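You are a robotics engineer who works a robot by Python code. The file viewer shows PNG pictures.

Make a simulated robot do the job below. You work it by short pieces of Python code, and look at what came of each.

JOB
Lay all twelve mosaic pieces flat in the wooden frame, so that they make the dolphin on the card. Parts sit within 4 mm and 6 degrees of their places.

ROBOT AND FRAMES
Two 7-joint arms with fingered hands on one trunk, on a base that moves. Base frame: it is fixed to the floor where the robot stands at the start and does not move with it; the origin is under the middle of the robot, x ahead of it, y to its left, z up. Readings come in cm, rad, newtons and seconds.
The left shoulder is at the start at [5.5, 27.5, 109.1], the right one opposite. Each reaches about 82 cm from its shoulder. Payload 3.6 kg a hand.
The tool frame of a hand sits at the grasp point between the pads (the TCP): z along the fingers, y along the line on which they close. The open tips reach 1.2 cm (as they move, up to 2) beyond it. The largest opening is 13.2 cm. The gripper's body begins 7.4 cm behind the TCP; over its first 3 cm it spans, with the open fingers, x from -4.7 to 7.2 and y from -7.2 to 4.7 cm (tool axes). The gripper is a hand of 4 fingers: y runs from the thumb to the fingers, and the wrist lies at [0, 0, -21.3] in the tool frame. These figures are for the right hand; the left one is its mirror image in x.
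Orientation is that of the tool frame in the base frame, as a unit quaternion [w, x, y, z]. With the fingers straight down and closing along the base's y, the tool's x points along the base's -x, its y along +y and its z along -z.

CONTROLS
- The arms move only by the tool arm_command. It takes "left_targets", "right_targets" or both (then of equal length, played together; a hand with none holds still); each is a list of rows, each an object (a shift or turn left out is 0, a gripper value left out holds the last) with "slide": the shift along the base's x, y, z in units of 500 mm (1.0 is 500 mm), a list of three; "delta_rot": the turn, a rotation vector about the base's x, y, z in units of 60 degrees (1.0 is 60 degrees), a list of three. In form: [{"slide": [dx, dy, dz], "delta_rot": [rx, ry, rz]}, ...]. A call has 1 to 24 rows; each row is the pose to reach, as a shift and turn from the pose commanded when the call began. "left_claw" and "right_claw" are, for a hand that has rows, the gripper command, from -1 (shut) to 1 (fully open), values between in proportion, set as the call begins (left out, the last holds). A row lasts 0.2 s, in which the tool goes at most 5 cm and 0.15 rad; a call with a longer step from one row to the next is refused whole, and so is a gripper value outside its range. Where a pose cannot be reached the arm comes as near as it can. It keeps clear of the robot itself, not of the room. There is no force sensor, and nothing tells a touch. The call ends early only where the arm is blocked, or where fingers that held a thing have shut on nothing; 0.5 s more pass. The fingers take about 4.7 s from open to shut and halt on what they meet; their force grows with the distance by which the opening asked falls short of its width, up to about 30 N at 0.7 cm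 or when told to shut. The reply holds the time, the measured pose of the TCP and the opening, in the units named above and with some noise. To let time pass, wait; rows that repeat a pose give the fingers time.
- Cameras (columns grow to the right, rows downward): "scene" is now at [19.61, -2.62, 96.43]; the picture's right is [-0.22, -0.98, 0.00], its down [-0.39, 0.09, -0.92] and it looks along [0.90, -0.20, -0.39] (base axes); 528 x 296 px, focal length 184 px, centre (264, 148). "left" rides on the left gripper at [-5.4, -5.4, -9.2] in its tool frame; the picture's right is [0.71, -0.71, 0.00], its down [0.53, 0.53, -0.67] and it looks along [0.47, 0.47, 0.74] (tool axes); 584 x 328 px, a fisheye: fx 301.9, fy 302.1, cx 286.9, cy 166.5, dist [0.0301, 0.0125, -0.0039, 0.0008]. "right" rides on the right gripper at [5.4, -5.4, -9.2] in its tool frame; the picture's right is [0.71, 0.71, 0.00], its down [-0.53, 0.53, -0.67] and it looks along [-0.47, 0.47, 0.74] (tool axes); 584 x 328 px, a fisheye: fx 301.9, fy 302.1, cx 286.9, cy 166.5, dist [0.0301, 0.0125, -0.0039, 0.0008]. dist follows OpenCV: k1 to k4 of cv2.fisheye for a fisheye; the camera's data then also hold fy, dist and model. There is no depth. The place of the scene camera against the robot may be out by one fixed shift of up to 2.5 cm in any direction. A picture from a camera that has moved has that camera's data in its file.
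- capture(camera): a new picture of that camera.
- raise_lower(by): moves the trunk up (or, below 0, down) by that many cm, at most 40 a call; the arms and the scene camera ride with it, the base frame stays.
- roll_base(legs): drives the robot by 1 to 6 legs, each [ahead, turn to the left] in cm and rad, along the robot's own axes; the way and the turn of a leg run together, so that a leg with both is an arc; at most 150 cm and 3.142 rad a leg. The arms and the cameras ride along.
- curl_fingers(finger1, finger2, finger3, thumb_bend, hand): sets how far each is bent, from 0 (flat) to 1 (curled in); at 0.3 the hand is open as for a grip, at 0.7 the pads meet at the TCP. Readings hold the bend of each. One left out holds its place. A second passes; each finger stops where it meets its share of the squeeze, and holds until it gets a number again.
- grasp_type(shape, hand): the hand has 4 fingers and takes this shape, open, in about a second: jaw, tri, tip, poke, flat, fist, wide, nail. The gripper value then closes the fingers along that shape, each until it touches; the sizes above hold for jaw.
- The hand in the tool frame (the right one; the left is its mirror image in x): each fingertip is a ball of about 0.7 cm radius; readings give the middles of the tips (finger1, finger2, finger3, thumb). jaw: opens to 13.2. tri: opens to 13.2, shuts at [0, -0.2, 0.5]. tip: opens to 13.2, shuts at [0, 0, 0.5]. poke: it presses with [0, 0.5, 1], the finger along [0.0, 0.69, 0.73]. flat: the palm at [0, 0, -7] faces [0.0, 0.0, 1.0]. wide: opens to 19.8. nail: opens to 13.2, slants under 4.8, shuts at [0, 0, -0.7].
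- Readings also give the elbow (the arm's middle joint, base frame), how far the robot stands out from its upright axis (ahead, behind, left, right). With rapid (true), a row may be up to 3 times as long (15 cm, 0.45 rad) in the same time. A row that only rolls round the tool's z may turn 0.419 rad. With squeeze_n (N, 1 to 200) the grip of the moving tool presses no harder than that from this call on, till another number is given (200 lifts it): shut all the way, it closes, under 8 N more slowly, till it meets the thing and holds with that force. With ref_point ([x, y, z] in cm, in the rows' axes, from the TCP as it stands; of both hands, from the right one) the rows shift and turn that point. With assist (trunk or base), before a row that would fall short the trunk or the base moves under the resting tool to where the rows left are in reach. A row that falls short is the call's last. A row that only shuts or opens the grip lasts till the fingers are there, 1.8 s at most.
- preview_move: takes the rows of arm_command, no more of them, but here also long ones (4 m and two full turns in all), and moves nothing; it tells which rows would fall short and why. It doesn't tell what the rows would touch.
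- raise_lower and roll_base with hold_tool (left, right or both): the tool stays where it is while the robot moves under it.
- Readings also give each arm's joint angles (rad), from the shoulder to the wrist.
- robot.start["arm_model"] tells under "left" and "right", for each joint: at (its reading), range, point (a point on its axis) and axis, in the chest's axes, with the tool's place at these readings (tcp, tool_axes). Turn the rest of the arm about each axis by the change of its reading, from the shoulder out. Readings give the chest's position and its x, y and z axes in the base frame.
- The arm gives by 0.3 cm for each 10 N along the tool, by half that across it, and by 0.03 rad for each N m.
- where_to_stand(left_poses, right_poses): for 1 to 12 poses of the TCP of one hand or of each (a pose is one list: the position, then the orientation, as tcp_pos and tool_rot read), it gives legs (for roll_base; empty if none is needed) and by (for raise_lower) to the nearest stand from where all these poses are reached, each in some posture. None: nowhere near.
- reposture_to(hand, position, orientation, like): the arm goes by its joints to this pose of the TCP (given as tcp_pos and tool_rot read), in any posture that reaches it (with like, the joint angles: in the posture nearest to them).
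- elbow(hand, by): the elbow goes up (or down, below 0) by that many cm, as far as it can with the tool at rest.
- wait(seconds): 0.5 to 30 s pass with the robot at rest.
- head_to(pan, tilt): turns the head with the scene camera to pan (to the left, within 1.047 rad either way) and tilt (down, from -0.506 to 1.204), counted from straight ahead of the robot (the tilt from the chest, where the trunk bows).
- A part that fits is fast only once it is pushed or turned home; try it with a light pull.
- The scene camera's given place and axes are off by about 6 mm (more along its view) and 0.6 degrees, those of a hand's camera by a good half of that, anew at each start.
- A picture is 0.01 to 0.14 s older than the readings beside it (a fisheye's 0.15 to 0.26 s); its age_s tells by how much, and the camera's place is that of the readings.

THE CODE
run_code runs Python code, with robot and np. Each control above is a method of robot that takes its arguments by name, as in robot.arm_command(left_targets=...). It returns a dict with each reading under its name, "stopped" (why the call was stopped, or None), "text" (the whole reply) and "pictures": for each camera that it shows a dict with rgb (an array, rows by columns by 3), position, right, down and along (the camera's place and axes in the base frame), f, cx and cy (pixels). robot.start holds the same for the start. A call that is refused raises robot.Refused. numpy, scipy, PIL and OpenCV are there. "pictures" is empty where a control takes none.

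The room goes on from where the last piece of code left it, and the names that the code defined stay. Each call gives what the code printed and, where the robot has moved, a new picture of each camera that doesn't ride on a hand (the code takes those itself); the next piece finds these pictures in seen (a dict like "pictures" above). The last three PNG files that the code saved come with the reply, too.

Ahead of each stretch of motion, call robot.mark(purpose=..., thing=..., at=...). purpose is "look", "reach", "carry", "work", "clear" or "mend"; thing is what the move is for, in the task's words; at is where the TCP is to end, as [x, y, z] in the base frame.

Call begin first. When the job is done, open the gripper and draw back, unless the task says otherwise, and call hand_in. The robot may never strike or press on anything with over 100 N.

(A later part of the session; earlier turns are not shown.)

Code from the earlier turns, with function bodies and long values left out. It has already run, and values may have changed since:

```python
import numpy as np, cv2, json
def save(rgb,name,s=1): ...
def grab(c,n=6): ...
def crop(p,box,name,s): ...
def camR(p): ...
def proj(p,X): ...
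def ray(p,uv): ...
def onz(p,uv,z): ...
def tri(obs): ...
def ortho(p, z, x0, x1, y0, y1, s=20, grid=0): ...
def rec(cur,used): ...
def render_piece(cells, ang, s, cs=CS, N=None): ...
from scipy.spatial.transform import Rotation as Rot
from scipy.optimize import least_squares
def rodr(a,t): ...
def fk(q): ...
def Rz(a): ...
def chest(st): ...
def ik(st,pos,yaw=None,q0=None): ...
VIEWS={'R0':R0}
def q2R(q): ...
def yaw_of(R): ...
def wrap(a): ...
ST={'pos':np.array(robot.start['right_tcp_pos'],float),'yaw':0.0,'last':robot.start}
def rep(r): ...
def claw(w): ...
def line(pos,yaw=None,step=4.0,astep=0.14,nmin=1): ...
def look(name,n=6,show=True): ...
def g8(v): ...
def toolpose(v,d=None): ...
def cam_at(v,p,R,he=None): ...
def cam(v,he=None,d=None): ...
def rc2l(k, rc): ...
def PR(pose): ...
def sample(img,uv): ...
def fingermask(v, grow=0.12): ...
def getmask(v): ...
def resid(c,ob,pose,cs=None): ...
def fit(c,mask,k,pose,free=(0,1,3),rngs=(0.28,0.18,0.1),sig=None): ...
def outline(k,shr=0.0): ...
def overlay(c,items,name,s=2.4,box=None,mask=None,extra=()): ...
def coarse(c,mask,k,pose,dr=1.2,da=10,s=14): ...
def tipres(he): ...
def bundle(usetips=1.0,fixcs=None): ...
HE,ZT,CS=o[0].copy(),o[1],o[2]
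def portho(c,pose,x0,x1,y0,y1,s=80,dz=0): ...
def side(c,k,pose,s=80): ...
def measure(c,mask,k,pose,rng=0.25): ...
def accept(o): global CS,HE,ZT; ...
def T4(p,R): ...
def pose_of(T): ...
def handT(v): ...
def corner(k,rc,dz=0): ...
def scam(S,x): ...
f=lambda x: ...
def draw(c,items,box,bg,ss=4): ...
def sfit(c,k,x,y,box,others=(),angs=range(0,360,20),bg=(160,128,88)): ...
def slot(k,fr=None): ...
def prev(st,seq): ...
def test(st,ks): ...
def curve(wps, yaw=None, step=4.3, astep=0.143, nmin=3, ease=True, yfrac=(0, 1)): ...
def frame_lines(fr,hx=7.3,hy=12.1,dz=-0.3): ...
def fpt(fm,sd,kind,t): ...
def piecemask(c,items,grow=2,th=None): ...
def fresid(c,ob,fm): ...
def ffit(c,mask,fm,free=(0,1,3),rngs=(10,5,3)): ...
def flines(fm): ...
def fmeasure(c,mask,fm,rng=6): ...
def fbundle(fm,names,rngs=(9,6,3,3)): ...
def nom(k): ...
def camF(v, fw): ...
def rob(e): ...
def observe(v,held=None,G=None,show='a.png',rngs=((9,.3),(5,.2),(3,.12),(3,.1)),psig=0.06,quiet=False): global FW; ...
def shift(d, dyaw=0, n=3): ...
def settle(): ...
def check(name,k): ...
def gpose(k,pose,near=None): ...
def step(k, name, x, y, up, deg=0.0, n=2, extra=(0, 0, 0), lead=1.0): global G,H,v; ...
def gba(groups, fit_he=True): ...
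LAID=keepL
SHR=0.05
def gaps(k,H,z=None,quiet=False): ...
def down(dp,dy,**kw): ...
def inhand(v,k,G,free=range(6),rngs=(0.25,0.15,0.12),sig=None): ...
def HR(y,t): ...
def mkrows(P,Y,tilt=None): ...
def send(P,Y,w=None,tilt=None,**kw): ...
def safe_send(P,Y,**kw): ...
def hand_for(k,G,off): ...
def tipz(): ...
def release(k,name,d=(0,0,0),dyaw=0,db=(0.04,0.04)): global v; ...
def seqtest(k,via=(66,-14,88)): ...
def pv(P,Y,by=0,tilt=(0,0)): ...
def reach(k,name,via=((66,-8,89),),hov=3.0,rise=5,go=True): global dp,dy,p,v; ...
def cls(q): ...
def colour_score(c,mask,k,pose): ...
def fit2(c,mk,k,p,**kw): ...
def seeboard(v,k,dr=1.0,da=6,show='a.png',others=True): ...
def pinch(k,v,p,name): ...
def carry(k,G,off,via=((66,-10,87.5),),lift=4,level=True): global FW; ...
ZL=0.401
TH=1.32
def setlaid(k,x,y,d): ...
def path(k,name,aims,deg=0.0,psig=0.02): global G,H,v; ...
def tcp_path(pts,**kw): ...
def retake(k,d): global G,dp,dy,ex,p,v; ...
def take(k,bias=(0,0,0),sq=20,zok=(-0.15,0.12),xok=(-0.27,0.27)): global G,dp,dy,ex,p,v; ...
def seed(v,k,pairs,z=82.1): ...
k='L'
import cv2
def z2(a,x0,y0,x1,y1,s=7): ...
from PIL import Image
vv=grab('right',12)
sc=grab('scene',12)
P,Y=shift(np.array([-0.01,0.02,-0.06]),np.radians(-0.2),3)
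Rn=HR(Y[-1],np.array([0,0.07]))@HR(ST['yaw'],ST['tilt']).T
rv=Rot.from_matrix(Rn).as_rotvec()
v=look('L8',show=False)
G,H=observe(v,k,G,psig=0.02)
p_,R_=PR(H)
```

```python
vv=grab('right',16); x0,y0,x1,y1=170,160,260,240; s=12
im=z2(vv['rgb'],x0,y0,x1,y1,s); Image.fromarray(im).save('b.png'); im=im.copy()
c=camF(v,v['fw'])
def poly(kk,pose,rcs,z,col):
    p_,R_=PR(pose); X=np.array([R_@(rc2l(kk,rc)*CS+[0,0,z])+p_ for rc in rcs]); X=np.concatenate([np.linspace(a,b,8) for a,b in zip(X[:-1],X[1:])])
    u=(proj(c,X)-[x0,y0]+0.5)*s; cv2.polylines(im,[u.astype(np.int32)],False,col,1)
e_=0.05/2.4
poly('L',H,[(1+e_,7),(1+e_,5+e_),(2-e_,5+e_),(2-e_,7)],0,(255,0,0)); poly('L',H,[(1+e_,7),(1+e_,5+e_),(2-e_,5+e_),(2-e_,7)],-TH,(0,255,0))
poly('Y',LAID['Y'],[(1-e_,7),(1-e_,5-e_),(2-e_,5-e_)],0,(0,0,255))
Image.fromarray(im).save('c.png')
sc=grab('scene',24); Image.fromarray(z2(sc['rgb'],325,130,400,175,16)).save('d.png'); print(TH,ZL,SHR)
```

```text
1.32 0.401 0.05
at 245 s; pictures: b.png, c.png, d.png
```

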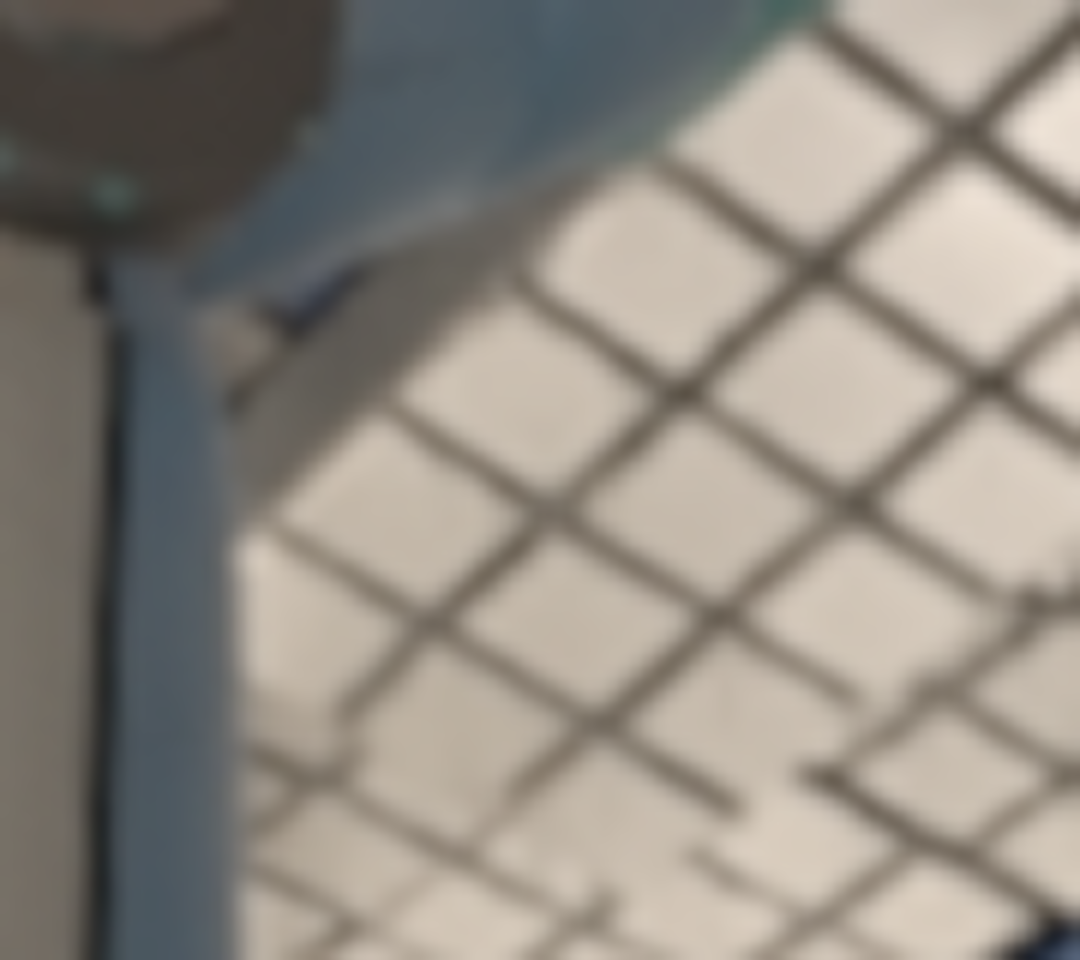

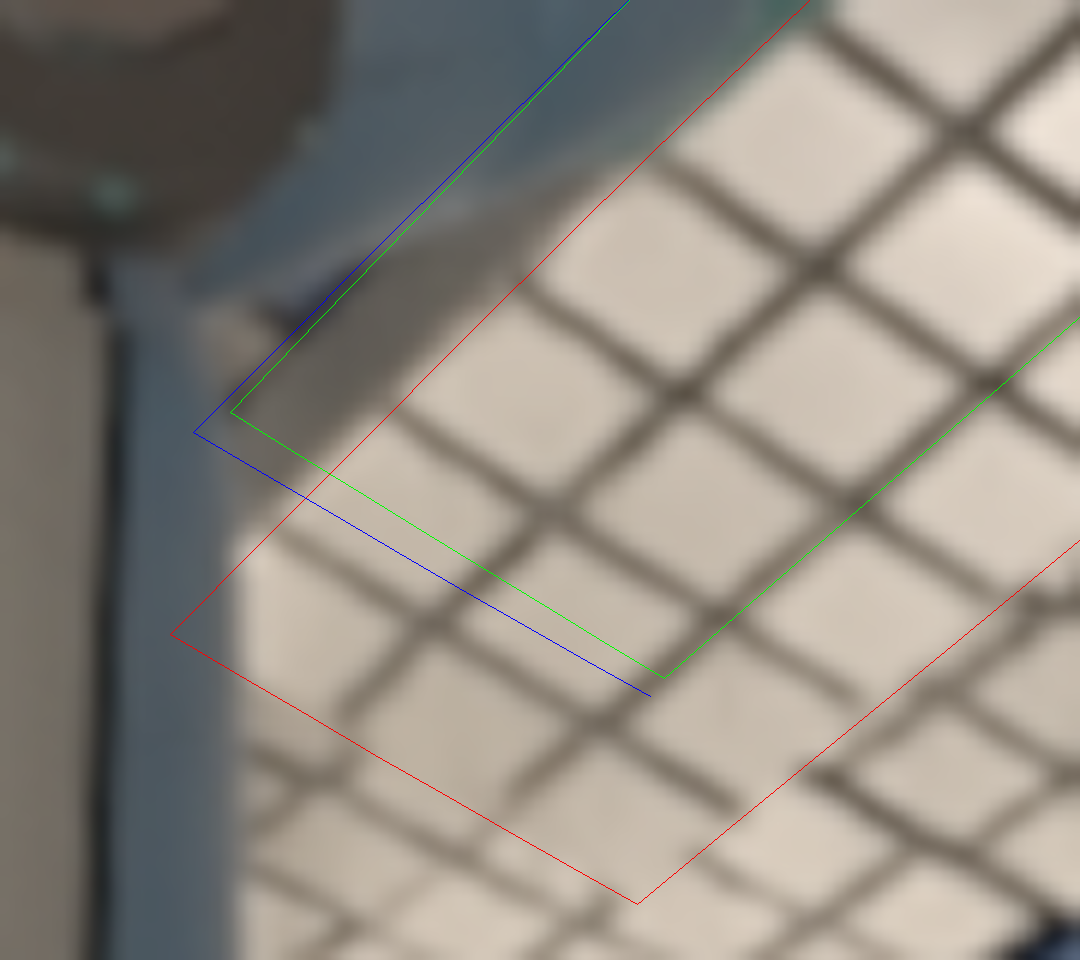

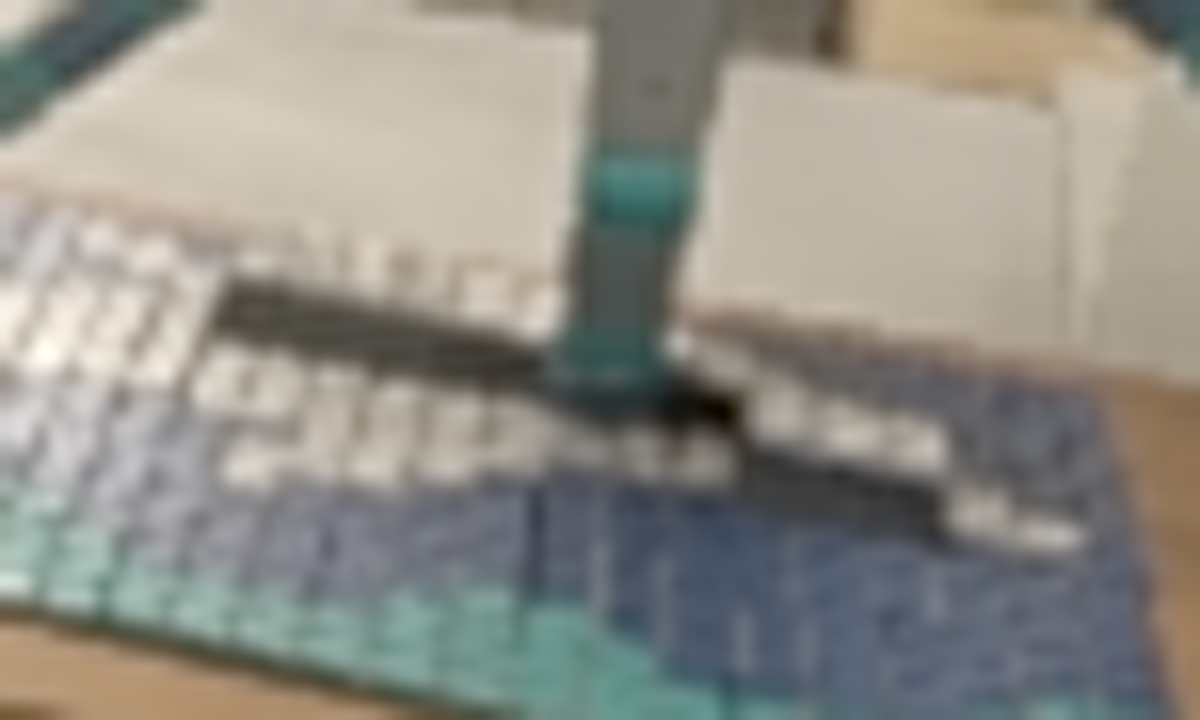

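```python
release(k,'L9',d=(-0.3,-1.2,0),dyaw=0,db=(0.05,0))
```

```text
t 245.9 stop None | tcp [72.7, 11.23, 83.89] cmd [72.6  11.45 83.47] yaw 91.46 cmd 91.52 zax [ 0.0022 -0.0636] w 8.58
   q [0.962, 0.791, -0.749, 1.306, -2.012, 1.724, 1.232] tips [[9.71, -0.02, -1.12], [0.01, 1.15, 0.63], [-9.91, -0.04, -1.16], [0.0, -2.01, 0.62]] chest [10.97, 1.12, 113.86]
t 247.2 stop None | tcp [72.49, 11.13, 84.05] cmd [72.6  11.45 83.47] yaw 91.53 cmd 91.52 zax [-0.0034 -0.0637] w 8.58
   q [0.96, 0.792, -0.749, 1.306, -2.007, 1.728, 1.232] tips [[9.71, -0.02, -1.12], [0.02, 1.7, 0.58], [-9.91, -0.04, -1.16], [0.04, -2.24, 0.31]] chest [10.75, 1.19, 113.71]
frame [69.106 16.416 82.222  0.036  0.001  0.001] sd [0.003 0.006 0.005 0.   ] edges 106 rms 0.09
  laid I off mm 0.8 0.9 deg -0.52 n 7 rms 0.15
  laid T off mm -0.7 1.2 deg -0.14 n 36 rms 0.35
  laid W off mm -1.1 1.8 deg 0.29 n 64 rms 0.15
  laid X off mm 1.2 2.1 deg -0.04 n 34 rms 0.10
  laid F off mm -0.8 1.5 deg -0.62 n 39 rms 0.11
  laid N off mm -0.3 1.6 deg -1.10 n 41 rms 0.16
  laid Z off mm -1.8 0.6 deg 0.17 n 49 rms 0.10
  laid V off mm 0.1 -0.8 deg -0.08 n 62 rms 0.17
  laid U off mm -1.2 1.3 deg 0.30 n 37 rms 0.08
  laid L off mm 0.3 1.1 deg 5.15 n 31 rms 0.80
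  tcp in frame [ 3.189 -5.403  1.836  1.562 -0.064  0.005]
  free fit L off mm -0.7 1.7 up -2.4 deg 4.32 tilt 3.66 2.11 45 0.5
  gaps L {'far': {'Y': 1.6, 'V': -2.7}, 'near': {'F': -2.9, 'Z': 0.5, 'U': 4.4}, 'left': {'Y': 0.1, 'Z': 1.2}, 'right': {'V': 0.3}}
at 247 s; pictures: scene, a.png
```

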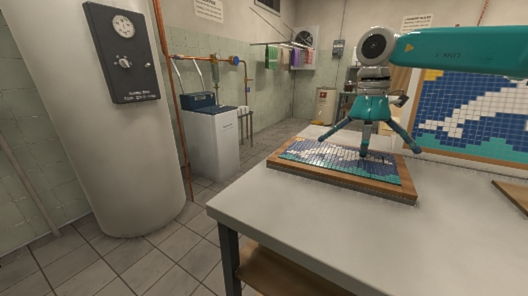

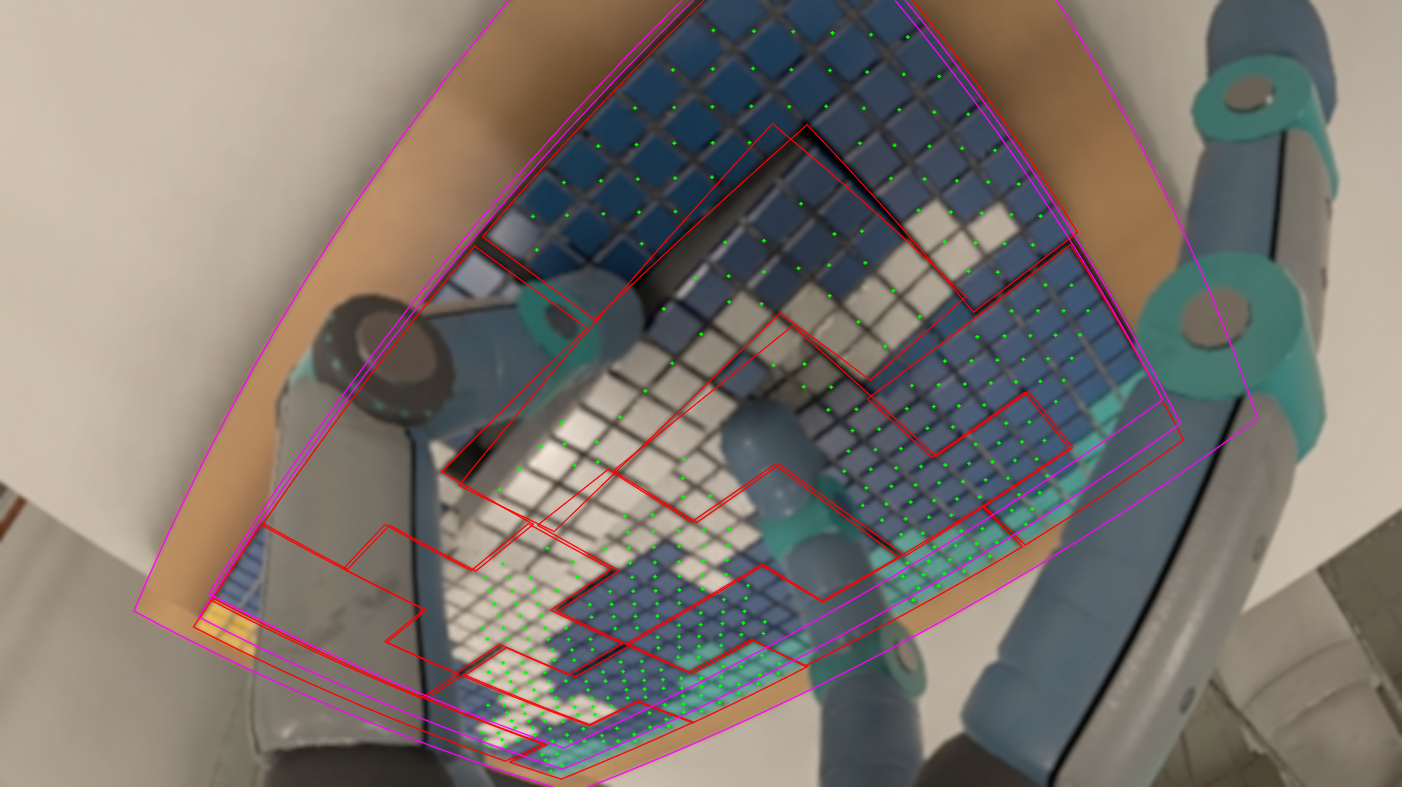

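```python
vv=grab('right',16); x0,y0,x1,y1=165,45,435,265; s=5
Image.fromarray(z2(vv['rgb'],x0,y0,x1,y1,s)).save('b.png')
sc=grab('scene',24); Image.fromarray(z2(sc['rgb'],325,130,400,175,16)).save('d.png'); print(ST['last']['right_bend']); print(ST['last']['text'])
def seed6(c,k,pairs,x0):
    def f(x):
        p_,R_=PR(x); return np.r_[(proj(c,np.array([R_@(rc2l(k,rc)*CS)+p_ for rc,_ in pairs]))-np.array([u for _,u in pairs])/2.4).ravel(),(x-x0)*[1,1,1,3,3,3]]
    r=least_squares(f,x0); print(np.round(r.fun,1)); return r.x
c=camF(v,v['fw'])
h=seed6(c,'L',[((1.02,8.98),(812,150)),((2.98,8.98),(968,310)),((2.98,8.02),(870,392)),((1.02,5.02),(442,550)),((1.98,5.02),(535,603)),((1.83,7.5),(738,372))],H)
h,ob,sd=fit(c,getmask(v),'L',h,free=range(6),rngs=(0.25,0.15,0.12,0.1)); e=h-nom('L'); print(np.round(e[:3]*10,1),np.round(np.degrees(e[3:]),2),len(ob),sd,colour_score(c,getmask(v),'L',h))
overlay(c,[('L',h,ob)],'c.png',2.4)
def corners(H):
    p_,R_=PR(H)
    for rc in [(1,5),(2,5),(2,6),(2,7),(1,7),(1,9),(3,9),(3,8),(2,8)]:
        q=R_@(rc2l('L',rc)*CS+[0,0,-TH])+p_; t=R_@(rc2l('L',rc)*CS)+p_; q0=rc2l('L',rc)*CS+nom('L')[:3]; print(rc,'bottom',np.round((q-q0)*10,1),'top',np.round((t-q0)*10,1))
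corners(h); tipz()
```

```text
[0.04, 0.64, 0.0, 0.6]
t: 247.2
left_tcp_pos: [37.89, 37.71, 113.6]
left_tool_rot: [0.0, -0.352, 0.936, 0.0]
left_width: 13.19
left_shape: jaw
left_bend: [0.3, 0.3, 0.3, 0.3]
left_fingertips: [[-7.32, 0.03, 0.51], [0.04, 7.24, 0.55], [7.31, 0.03, 0.46], [-0.04, -7.36, 0.48]]
left_joint angles: [1.768, 0.686, -1.021, 1.487, -1.328, 1.908, -0.321]
left_elbow: [13.34, 49.01, 124.69]
right_tcp_pos: [72.49, 11.13, 84.05]
right_tool_rot: [0.024, 0.716, -0.697, 0.021]
right_width: 8.58
right_shape: fingers
right_bend: [0.04, 0.64, 0.0, 0.6]
right_fingertips: [[9.71, -0.02, -1.12], [0.02, 1.7, 0.58], [-9.91, -0.04, -1.16], [0.04, -2.24, 0.31]]
right_joint angles: [0.96, 0.792, -0.749, 1.306, -2.007, 1.728, 1.232]
right_elbow: [61.16, -14.35, 103.68]
trunk travel left (down, up): [-41.5, 26.1]
robot x, y, heading: [10.12, 0.82, 0.72]
stands out: [61.1, 25.8, 41.4, 52.3]
chest position: [10.75, 1.19, 113.71]
chest axes: [[0.7523, 0.658, -0.0324], [-0.6583, 0.7527, -0.0004], [0.0242, 0.0216, 0.9995]]
head pan, tilt: [-0.218, 0.405]
[ 0.8 -2.8 -3.1  0.8  1.9  2.5 -0.7  1.9  2.  -3.2 -0.9  1.  -0.2 -0.1 -0.  -0.   0.5 -0.4]
[-2.8 -1.1  8.7] [ 1.46  9.22 -4.74] 70 0.1710186292148133 (7, 45)
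(1, 5) bottom [-3.5  0.6  5.8] top [-4.6 -1.5 18.8]
(2, 5) bottom [-3.4  0.2  3.8] top [-4.5 -1.9 16.7]
(2, 6) bottom [-2.7  0.5 -0. ] top [-3.7 -1.6 13. ]
(2, 7) bottom [-1.9  0.8 -3.8] top [-3.  -1.3  9.2]
(1, 7) bottom [-2.   1.2 -1.7] top [-3.1 -0.9 11.2]
(1, 9) bottom [-0.5  1.9 -9.3] top [-1.5 -0.2  3.7]
(3, 9) bottom [ -0.3   1.  -13.5] top [-1.4 -1.1 -0.5]
(3, 8) bottom [-1.   0.7 -9.7] top [-2.1 -1.4  3.3]
(2, 8) bottom [-1.1  1.1 -7.6] top [-2.2 -1.   5.4]
  tips in frame [[3.13, -15.02, 3.58], [1.49, -5.44, 1.26], [3.32, 4.56, 2.36], [5.43, -5.48, 1.52]]
at 247 s; pictures: b.png, d.png, c.png
```

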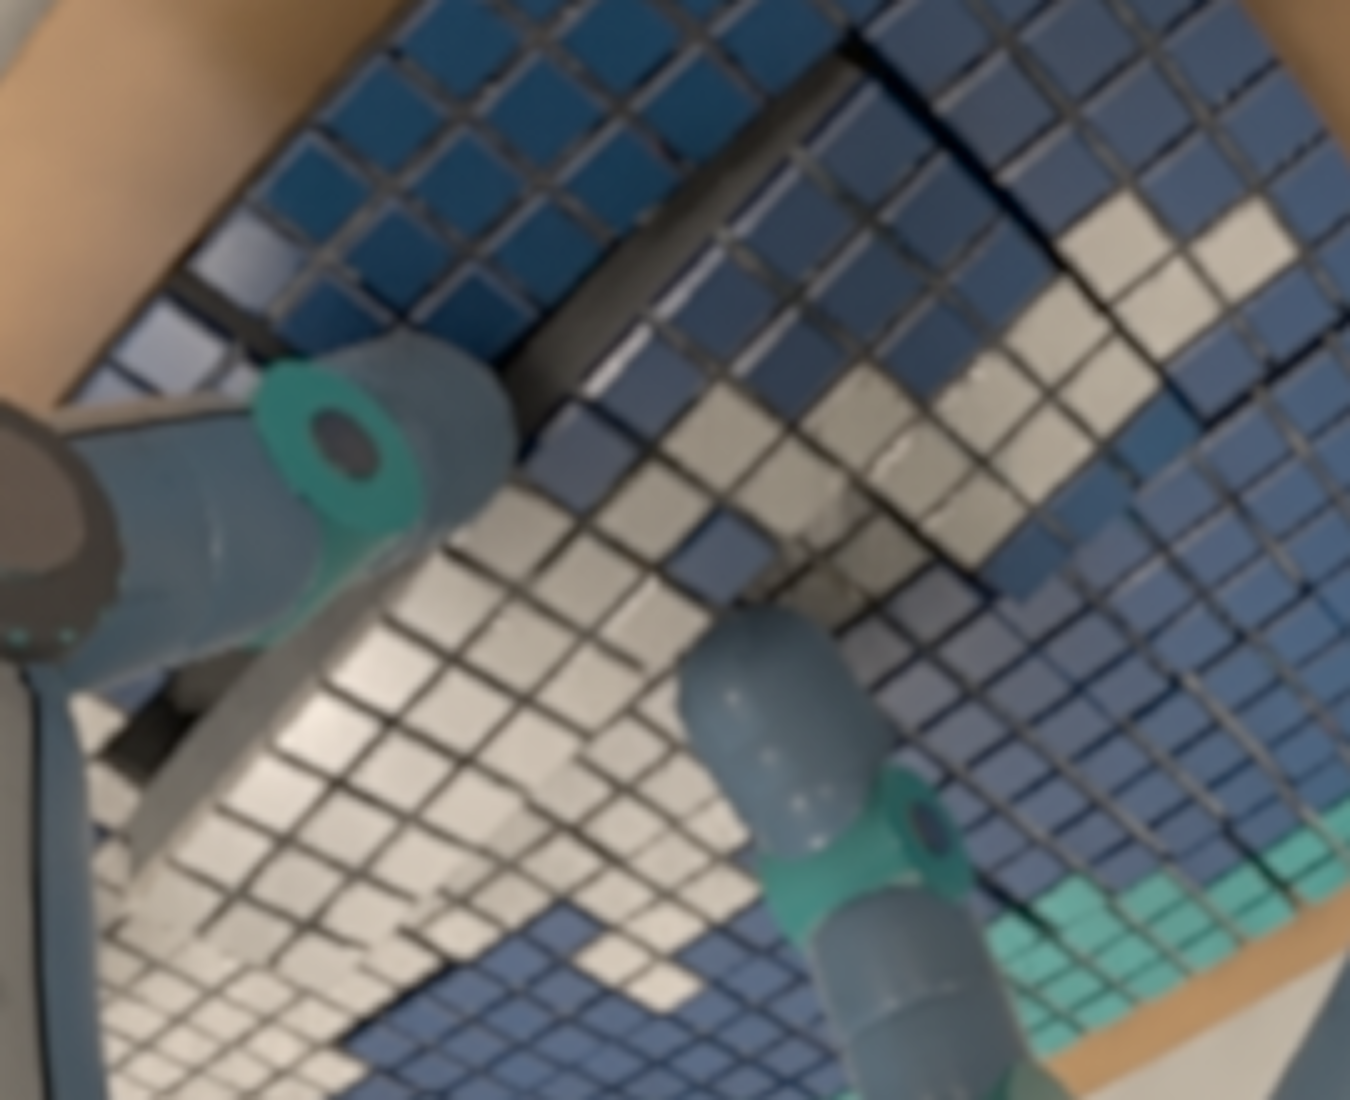

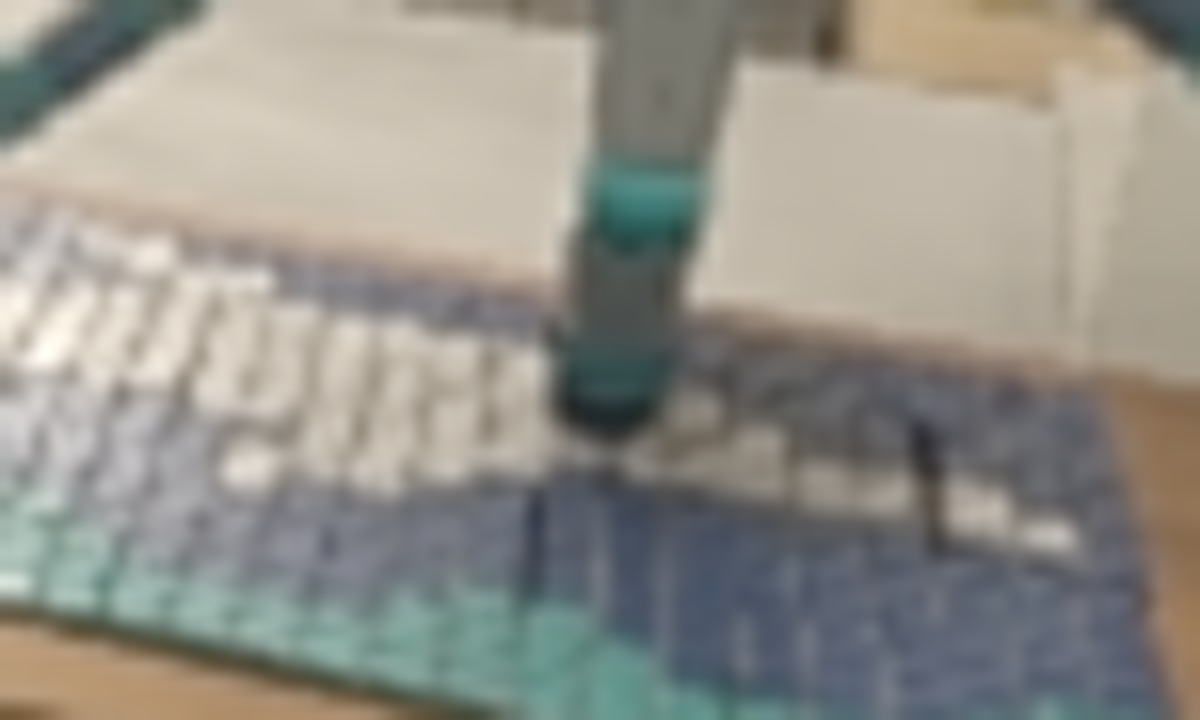

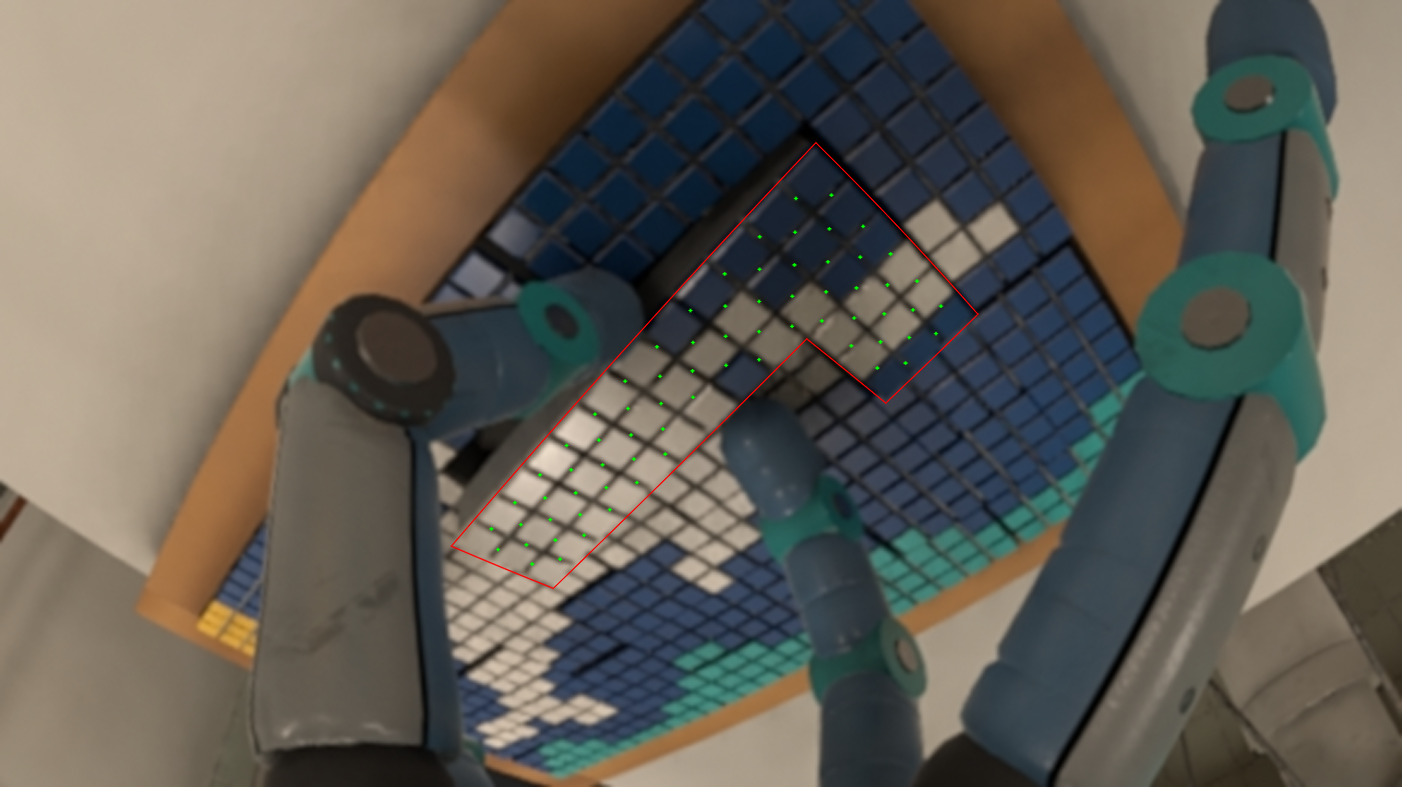

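```python
robot.mark(purpose='clear',thing='mosaic piece L',at=[float(a) for a in ST['pos']])
r=robot.curl_fingers(hand='right',thumb_bend=0.56,finger2=0.59); rep(r)
v=look('L10',show=False); hL=h.copy(); LAID.pop('L'); observe(v,psig=0.03); tipz(); print(r['right_bend'])
```

```text
t 248.6 stop None | tcp [72.59, 11.09, 83.92] cmd [72.6  11.45 83.47] yaw 91.38 cmd 91.52 zax [ 0.0036 -0.065 ] w 8.82
   q [0.96, 0.794, -0.749, 1.309, -2.012, 1.726, 1.234] tips [[9.71, -0.02, -1.12], [0.0, 2.64, 0.61], [-9.91, -0.04, -1.16], [0.07, -2.9, 0.71]] chest [10.78, 1.19, 113.71]
frame [69.116 16.406 82.111  0.035 -0.    -0.002] sd [0.003 0.005 0.004 0.   ] edges 87 rms 0.08
  laid I off mm 0.8 0.9 deg -0.44 n 8 rms 0.11
  laid T off mm -0.7 1.3 deg -0.38 n 36 rms 0.26
  laid W off mm -1.1 1.8 deg 0.28 n 68 rms 0.18
  laid X off mm 1.2 2.1 deg 0.12 n 40 rms 0.13
  laid Y off mm 0.2 1.7 deg -0.07 n 6 rms 0.19
  laid F off mm -0.8 1.4 deg -0.65 n 48 rms 0.11
  laid N off mm -0.3 1.6 deg -1.13 n 44 rms 0.16
  laid Z off mm -1.8 0.5 deg 0.15 n 54 rms 0.17
  laid V off mm 0.0 -0.8 deg -0.01 n 58 rms 0.14
  laid U off mm -1.2 1.3 deg 0.29 n 33 rms 0.10
  tcp in frame [ 3.291 -5.435  1.8    1.56  -0.065  0.001]
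  tips in frame [[3.21, -15.05, 3.55], [0.65, -5.45, 1.19], [3.44, 4.53, 2.32], [6.19, -5.58, 1.1]]
[0.04, 0.58, 0.0, 0.58]
at 249 s; pictures: scene, a.png
```

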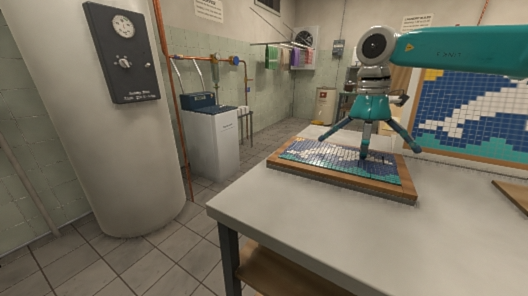

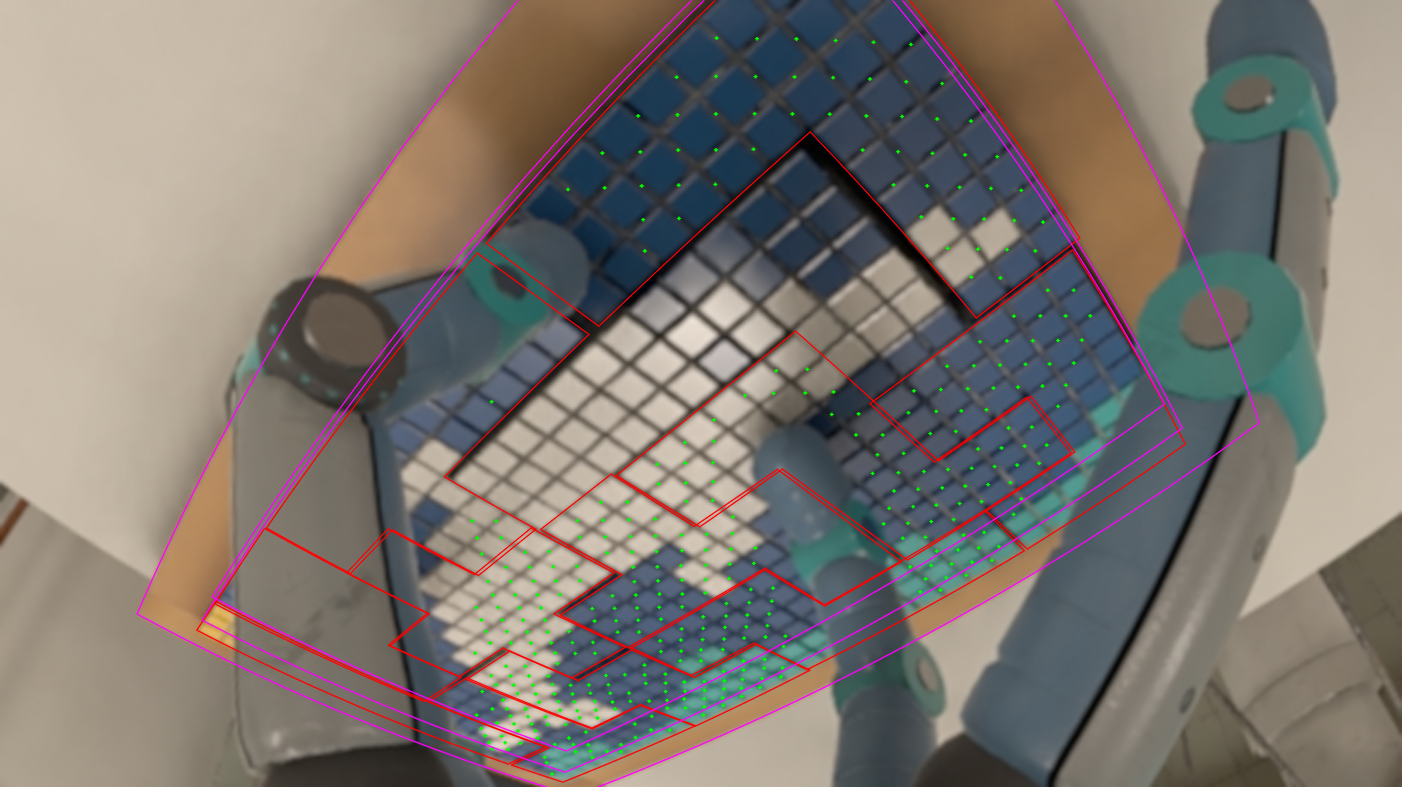

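```python
setlaid('L',-0.8,1.0,0)
pp,ob,sd=fit(camF(v,v['fw']),getmask(v),'L',LAID['L'],free=range(6),rngs=(0.25,0.15,0.12,0.1)); e=pp-nom('L'); print('L free fit',np.round(e[:3]*10,1),np.round(np.degrees(e[3:]),2),len(ob),round(sd,2))
assert abs(e[2])<0.07 and np.abs(np.degrees(e[4:])).max()<1.2
LAID['L']=np.r_[pp[:2],ZL,pp[3],0,0]
p0=ST['pos'].copy(); g=p0+[-5,-3,15]
P,Y=curve([p0+[0,0,5],g],ST['yaw'],step=4.0)
robot.mark(purpose='clear',thing='mosaic',at=[float(a) for a in g])
safe_send(P,Y,tilt=(0,0),right_claw=1.0)
r=robot.wait(seconds=1.5); rep(r)
v=look('END',n=12,show=False); observe(v,psig=0.15,rngs=((7,.25),(4,.2),(3,.15),(3,.15)))
```

```text
L free fit [-1.   1.5  0.2] [ 0.44 -0.23 -0.7 ] 72 0.18
t 250.5 stop None | tcp [67.63, 8.08, 98.76] cmd [67.6   8.45 98.47] yaw 91.78 cmd 91.52 zax [0.0027 0.0057] w 13.19
   q [1.203, 1.145, -0.88, 1.714, -1.573, 1.761, 1.497] tips [[9.69, -0.07, -1.03], [0.03, 7.27, 0.58], [-9.59, -0.04, -1.07], [-0.02, -7.37, 0.61]] chest [10.94, 1.19, 113.71]
t 252.0 stop None | tcp [67.66, 8.07, 98.73] cmd [67.6   8.45 98.47] yaw 91.62 cmd 91.52 zax [0.0014 0.0043] w 13.19
   q [1.201, 1.143, -0.88, 1.712, -1.573, 1.761, 1.496] tips [[9.69, -0.07, -1.03], [0.03, 7.27, 0.58], [-9.59, -0.04, -1.07], [-0.02, -7.37, 0.61]] chest [10.95, 1.19, 113.71]
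frame [69.148 16.437 82.037  0.036 -0.    -0.002] sd [0.013 0.036 0.021 0.001] edges 87 rms 0.09
  laid I off mm 1.0 0.7 deg -0.79 n 16 rms 0.27
  laid T off mm -0.6 1.2 deg 0.01 n 68 rms 0.17
  laid W off mm -1.0 1.8 deg 0.35 n 72 rms 0.15
  laid X off mm 1.4 2.2 deg -0.09 n 63 rms 0.08
  laid Y off mm 0.4 2.0 deg -0.03 n 42 rms 0.11
  laid F off mm -0.7 1.5 deg -0.64 n 72 rms 0.07
  laid N off mm -0.1 1.6 deg -0.91 n 72 rms 0.09
  laid Z off mm -1.5 0.7 deg 0.19 n 72 rms 0.09
  laid U off mm -0.8 1.3 deg 0.44 n 70 rms 0.08
  laid L off mm -1.0 1.8 deg 0.25 n 55 rms 0.07
  tcp in frame [-1.747 -8.318 16.693  1.563  0.005  0.001]
at 252 s; pictures: scene, a.png
```

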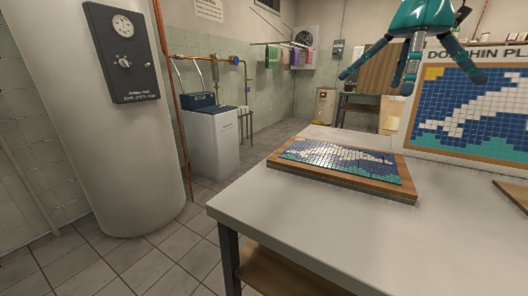

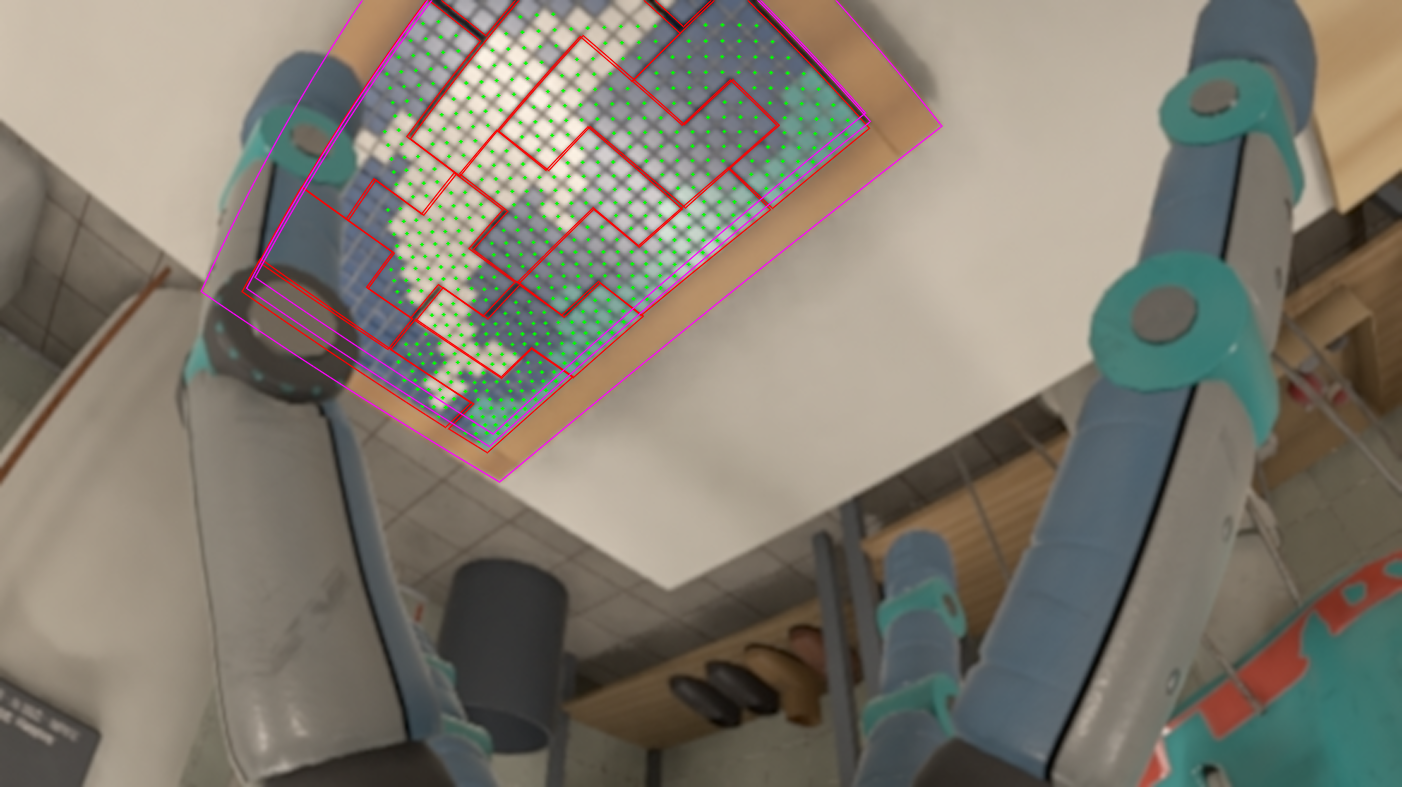

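```python
for j in 'ITWPXYFNZVUL':
    e=LAID[j]-nom(j); s_='%s off %.1f mm, %.1f deg'%(j,np.hypot(*e[:2])*10,np.degrees(e[3]))
    for nm in ('END','L10'):
        vv=VIEWS[nm]
        try:
            pp,ob,sd=fit(camF(vv,vv['fw']),getmask(vv),j,LAID[j],free=range(6),rngs=(0.18,0.15)); e=pp-nom(j)
            if len(ob)>35: s_+=' | %s up %.1f tilt %.1f %.1f n %d'%(nm,e[2]*10,*np.degrees(e[4:]),len(ob))
        except Exception as ex_: pass
    print(s_)
sc=grab('scene',24); crop(sc,(255,35,528,215),'d.png',5)
lf=grab('left',8); save(np.clip(lf['rgb'],0,255),'c.png',2.4)
```

```text
I off 1.2 mm, -0.8 deg
T off 1.3 mm, 0.0 deg | END up 0.5 tilt 0.2 -0.3 n 68 | L10 up 0.3 tilt -0.1 -0.1 n 46
W off 2.0 mm, 0.4 deg | END up 0.1 tilt -0.8 -0.1 n 72 | L10 up -0.1 tilt -0.1 -0.3 n 70
P off 2.2 mm, 0.1 deg
X off 2.6 mm, -0.1 deg | END up 2.9 tilt -0.8 -0.4 n 63 | L10 up -0.1 tilt 0.2 -0.0 n 40
Y off 2.0 mm, -0.0 deg | END up 0.9 tilt -0.4 -0.8 n 42
F off 1.6 mm, -0.6 deg | END up 0.1 tilt 0.1 0.1 n 72 | L10 up -0.2 tilt 0.1 -0.1 n 48
N off 1.6 mm, -0.9 deg | END up -0.5 tilt 0.5 -0.3 n 72 | L10 up 0.1 tilt 0.1 -0.1 n 44
Z off 1.7 mm, 0.2 deg | END up 0.1 tilt 0.1 0.0 n 72 | L10 up 0.4 tilt 0.0 -0.1 n 54
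V off 0.8 mm, -0.0 deg | L10 up -0.1 tilt -0.1 -0.0 n 58
U off 1.6 mm, 0.4 deg | END up 0.1 tilt 0.2 -0.2 n 70
L off 2.1 mm, 0.3 deg | END up 0.7 tilt -0.6 -0.2 n 55 | L10 up 0.3 tilt -0.3 -0.7 n 71
at 252 s; pictures: d.png, c.png
```

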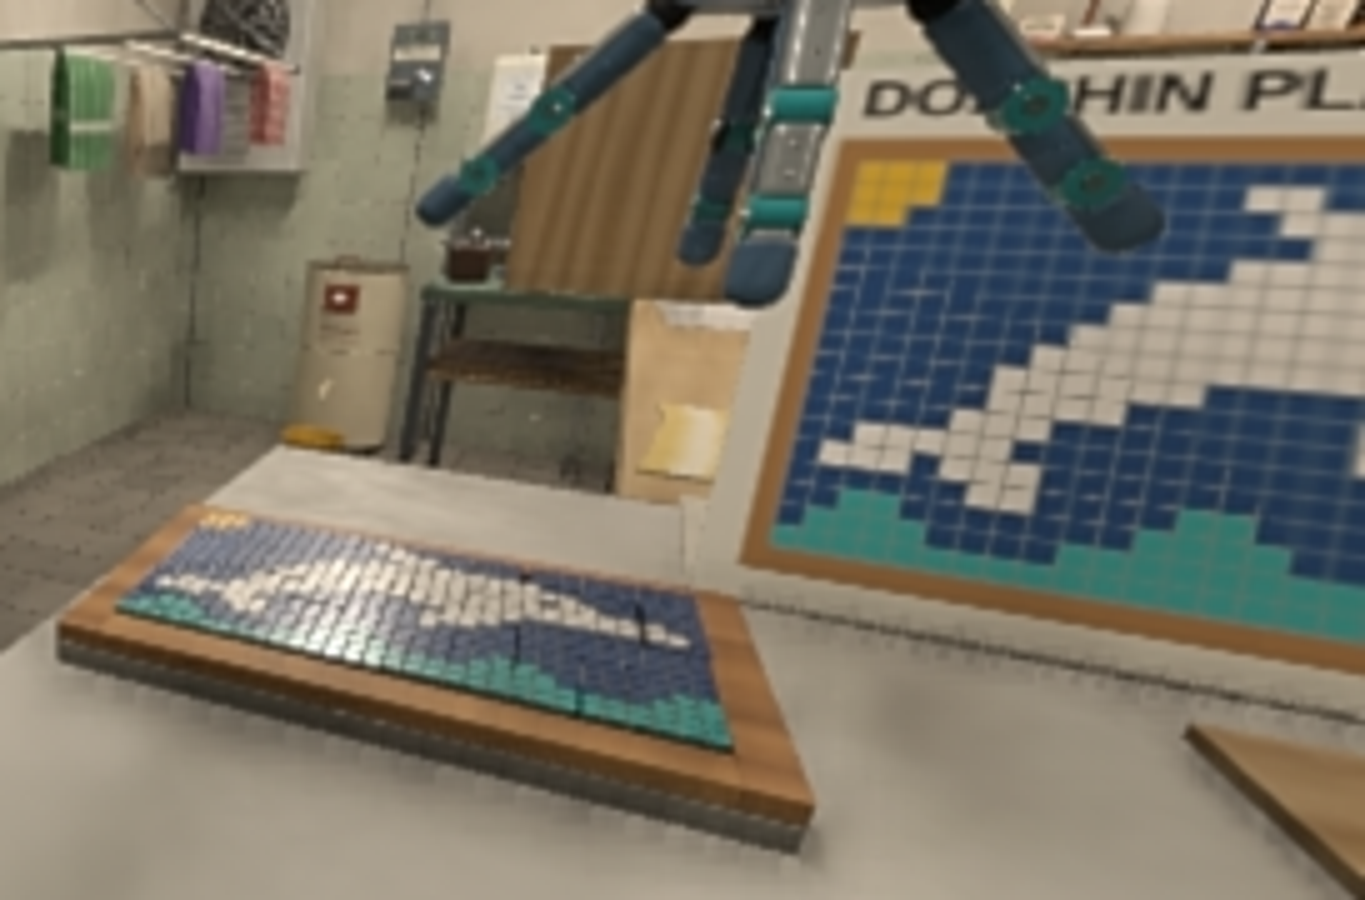

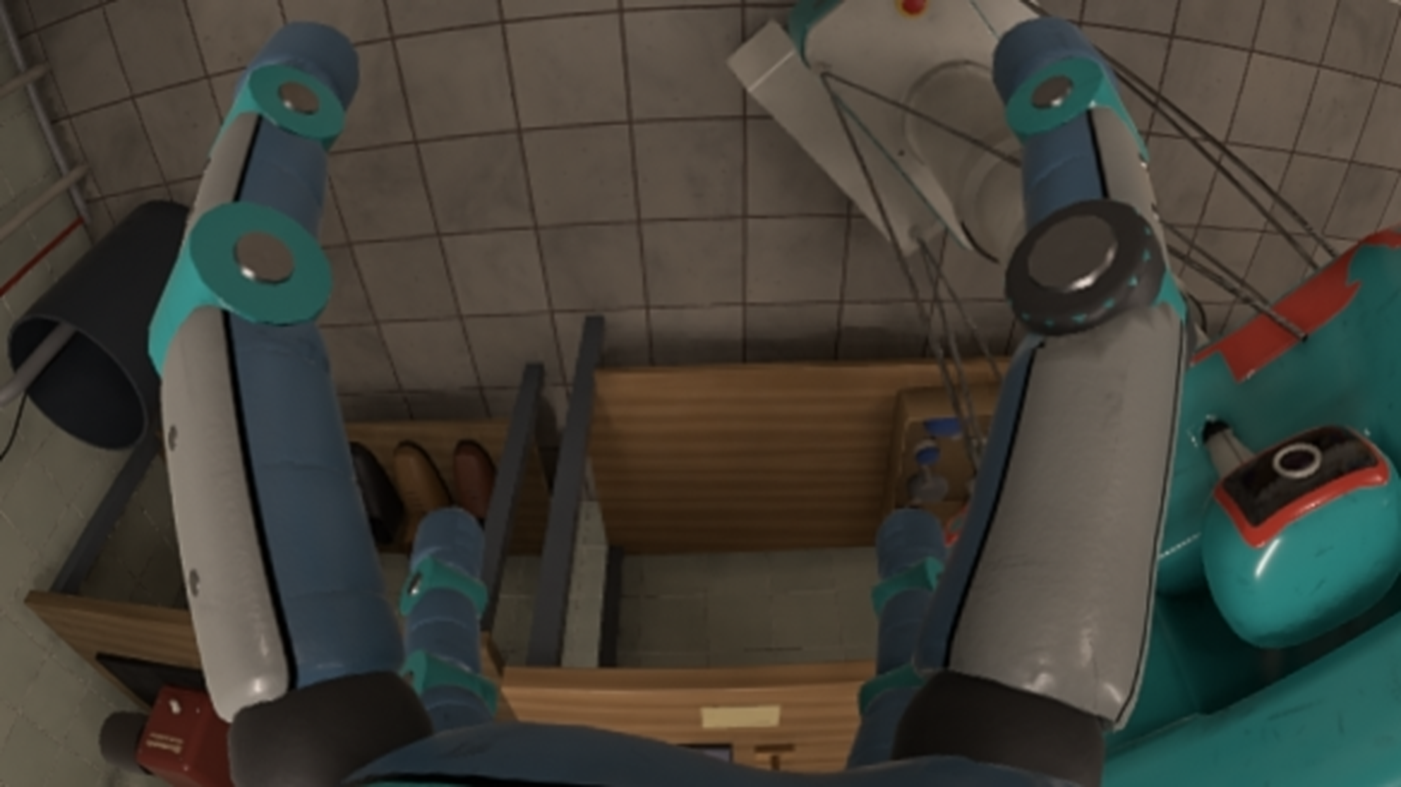

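Request:
hand_in()

```text
Handed in.
```

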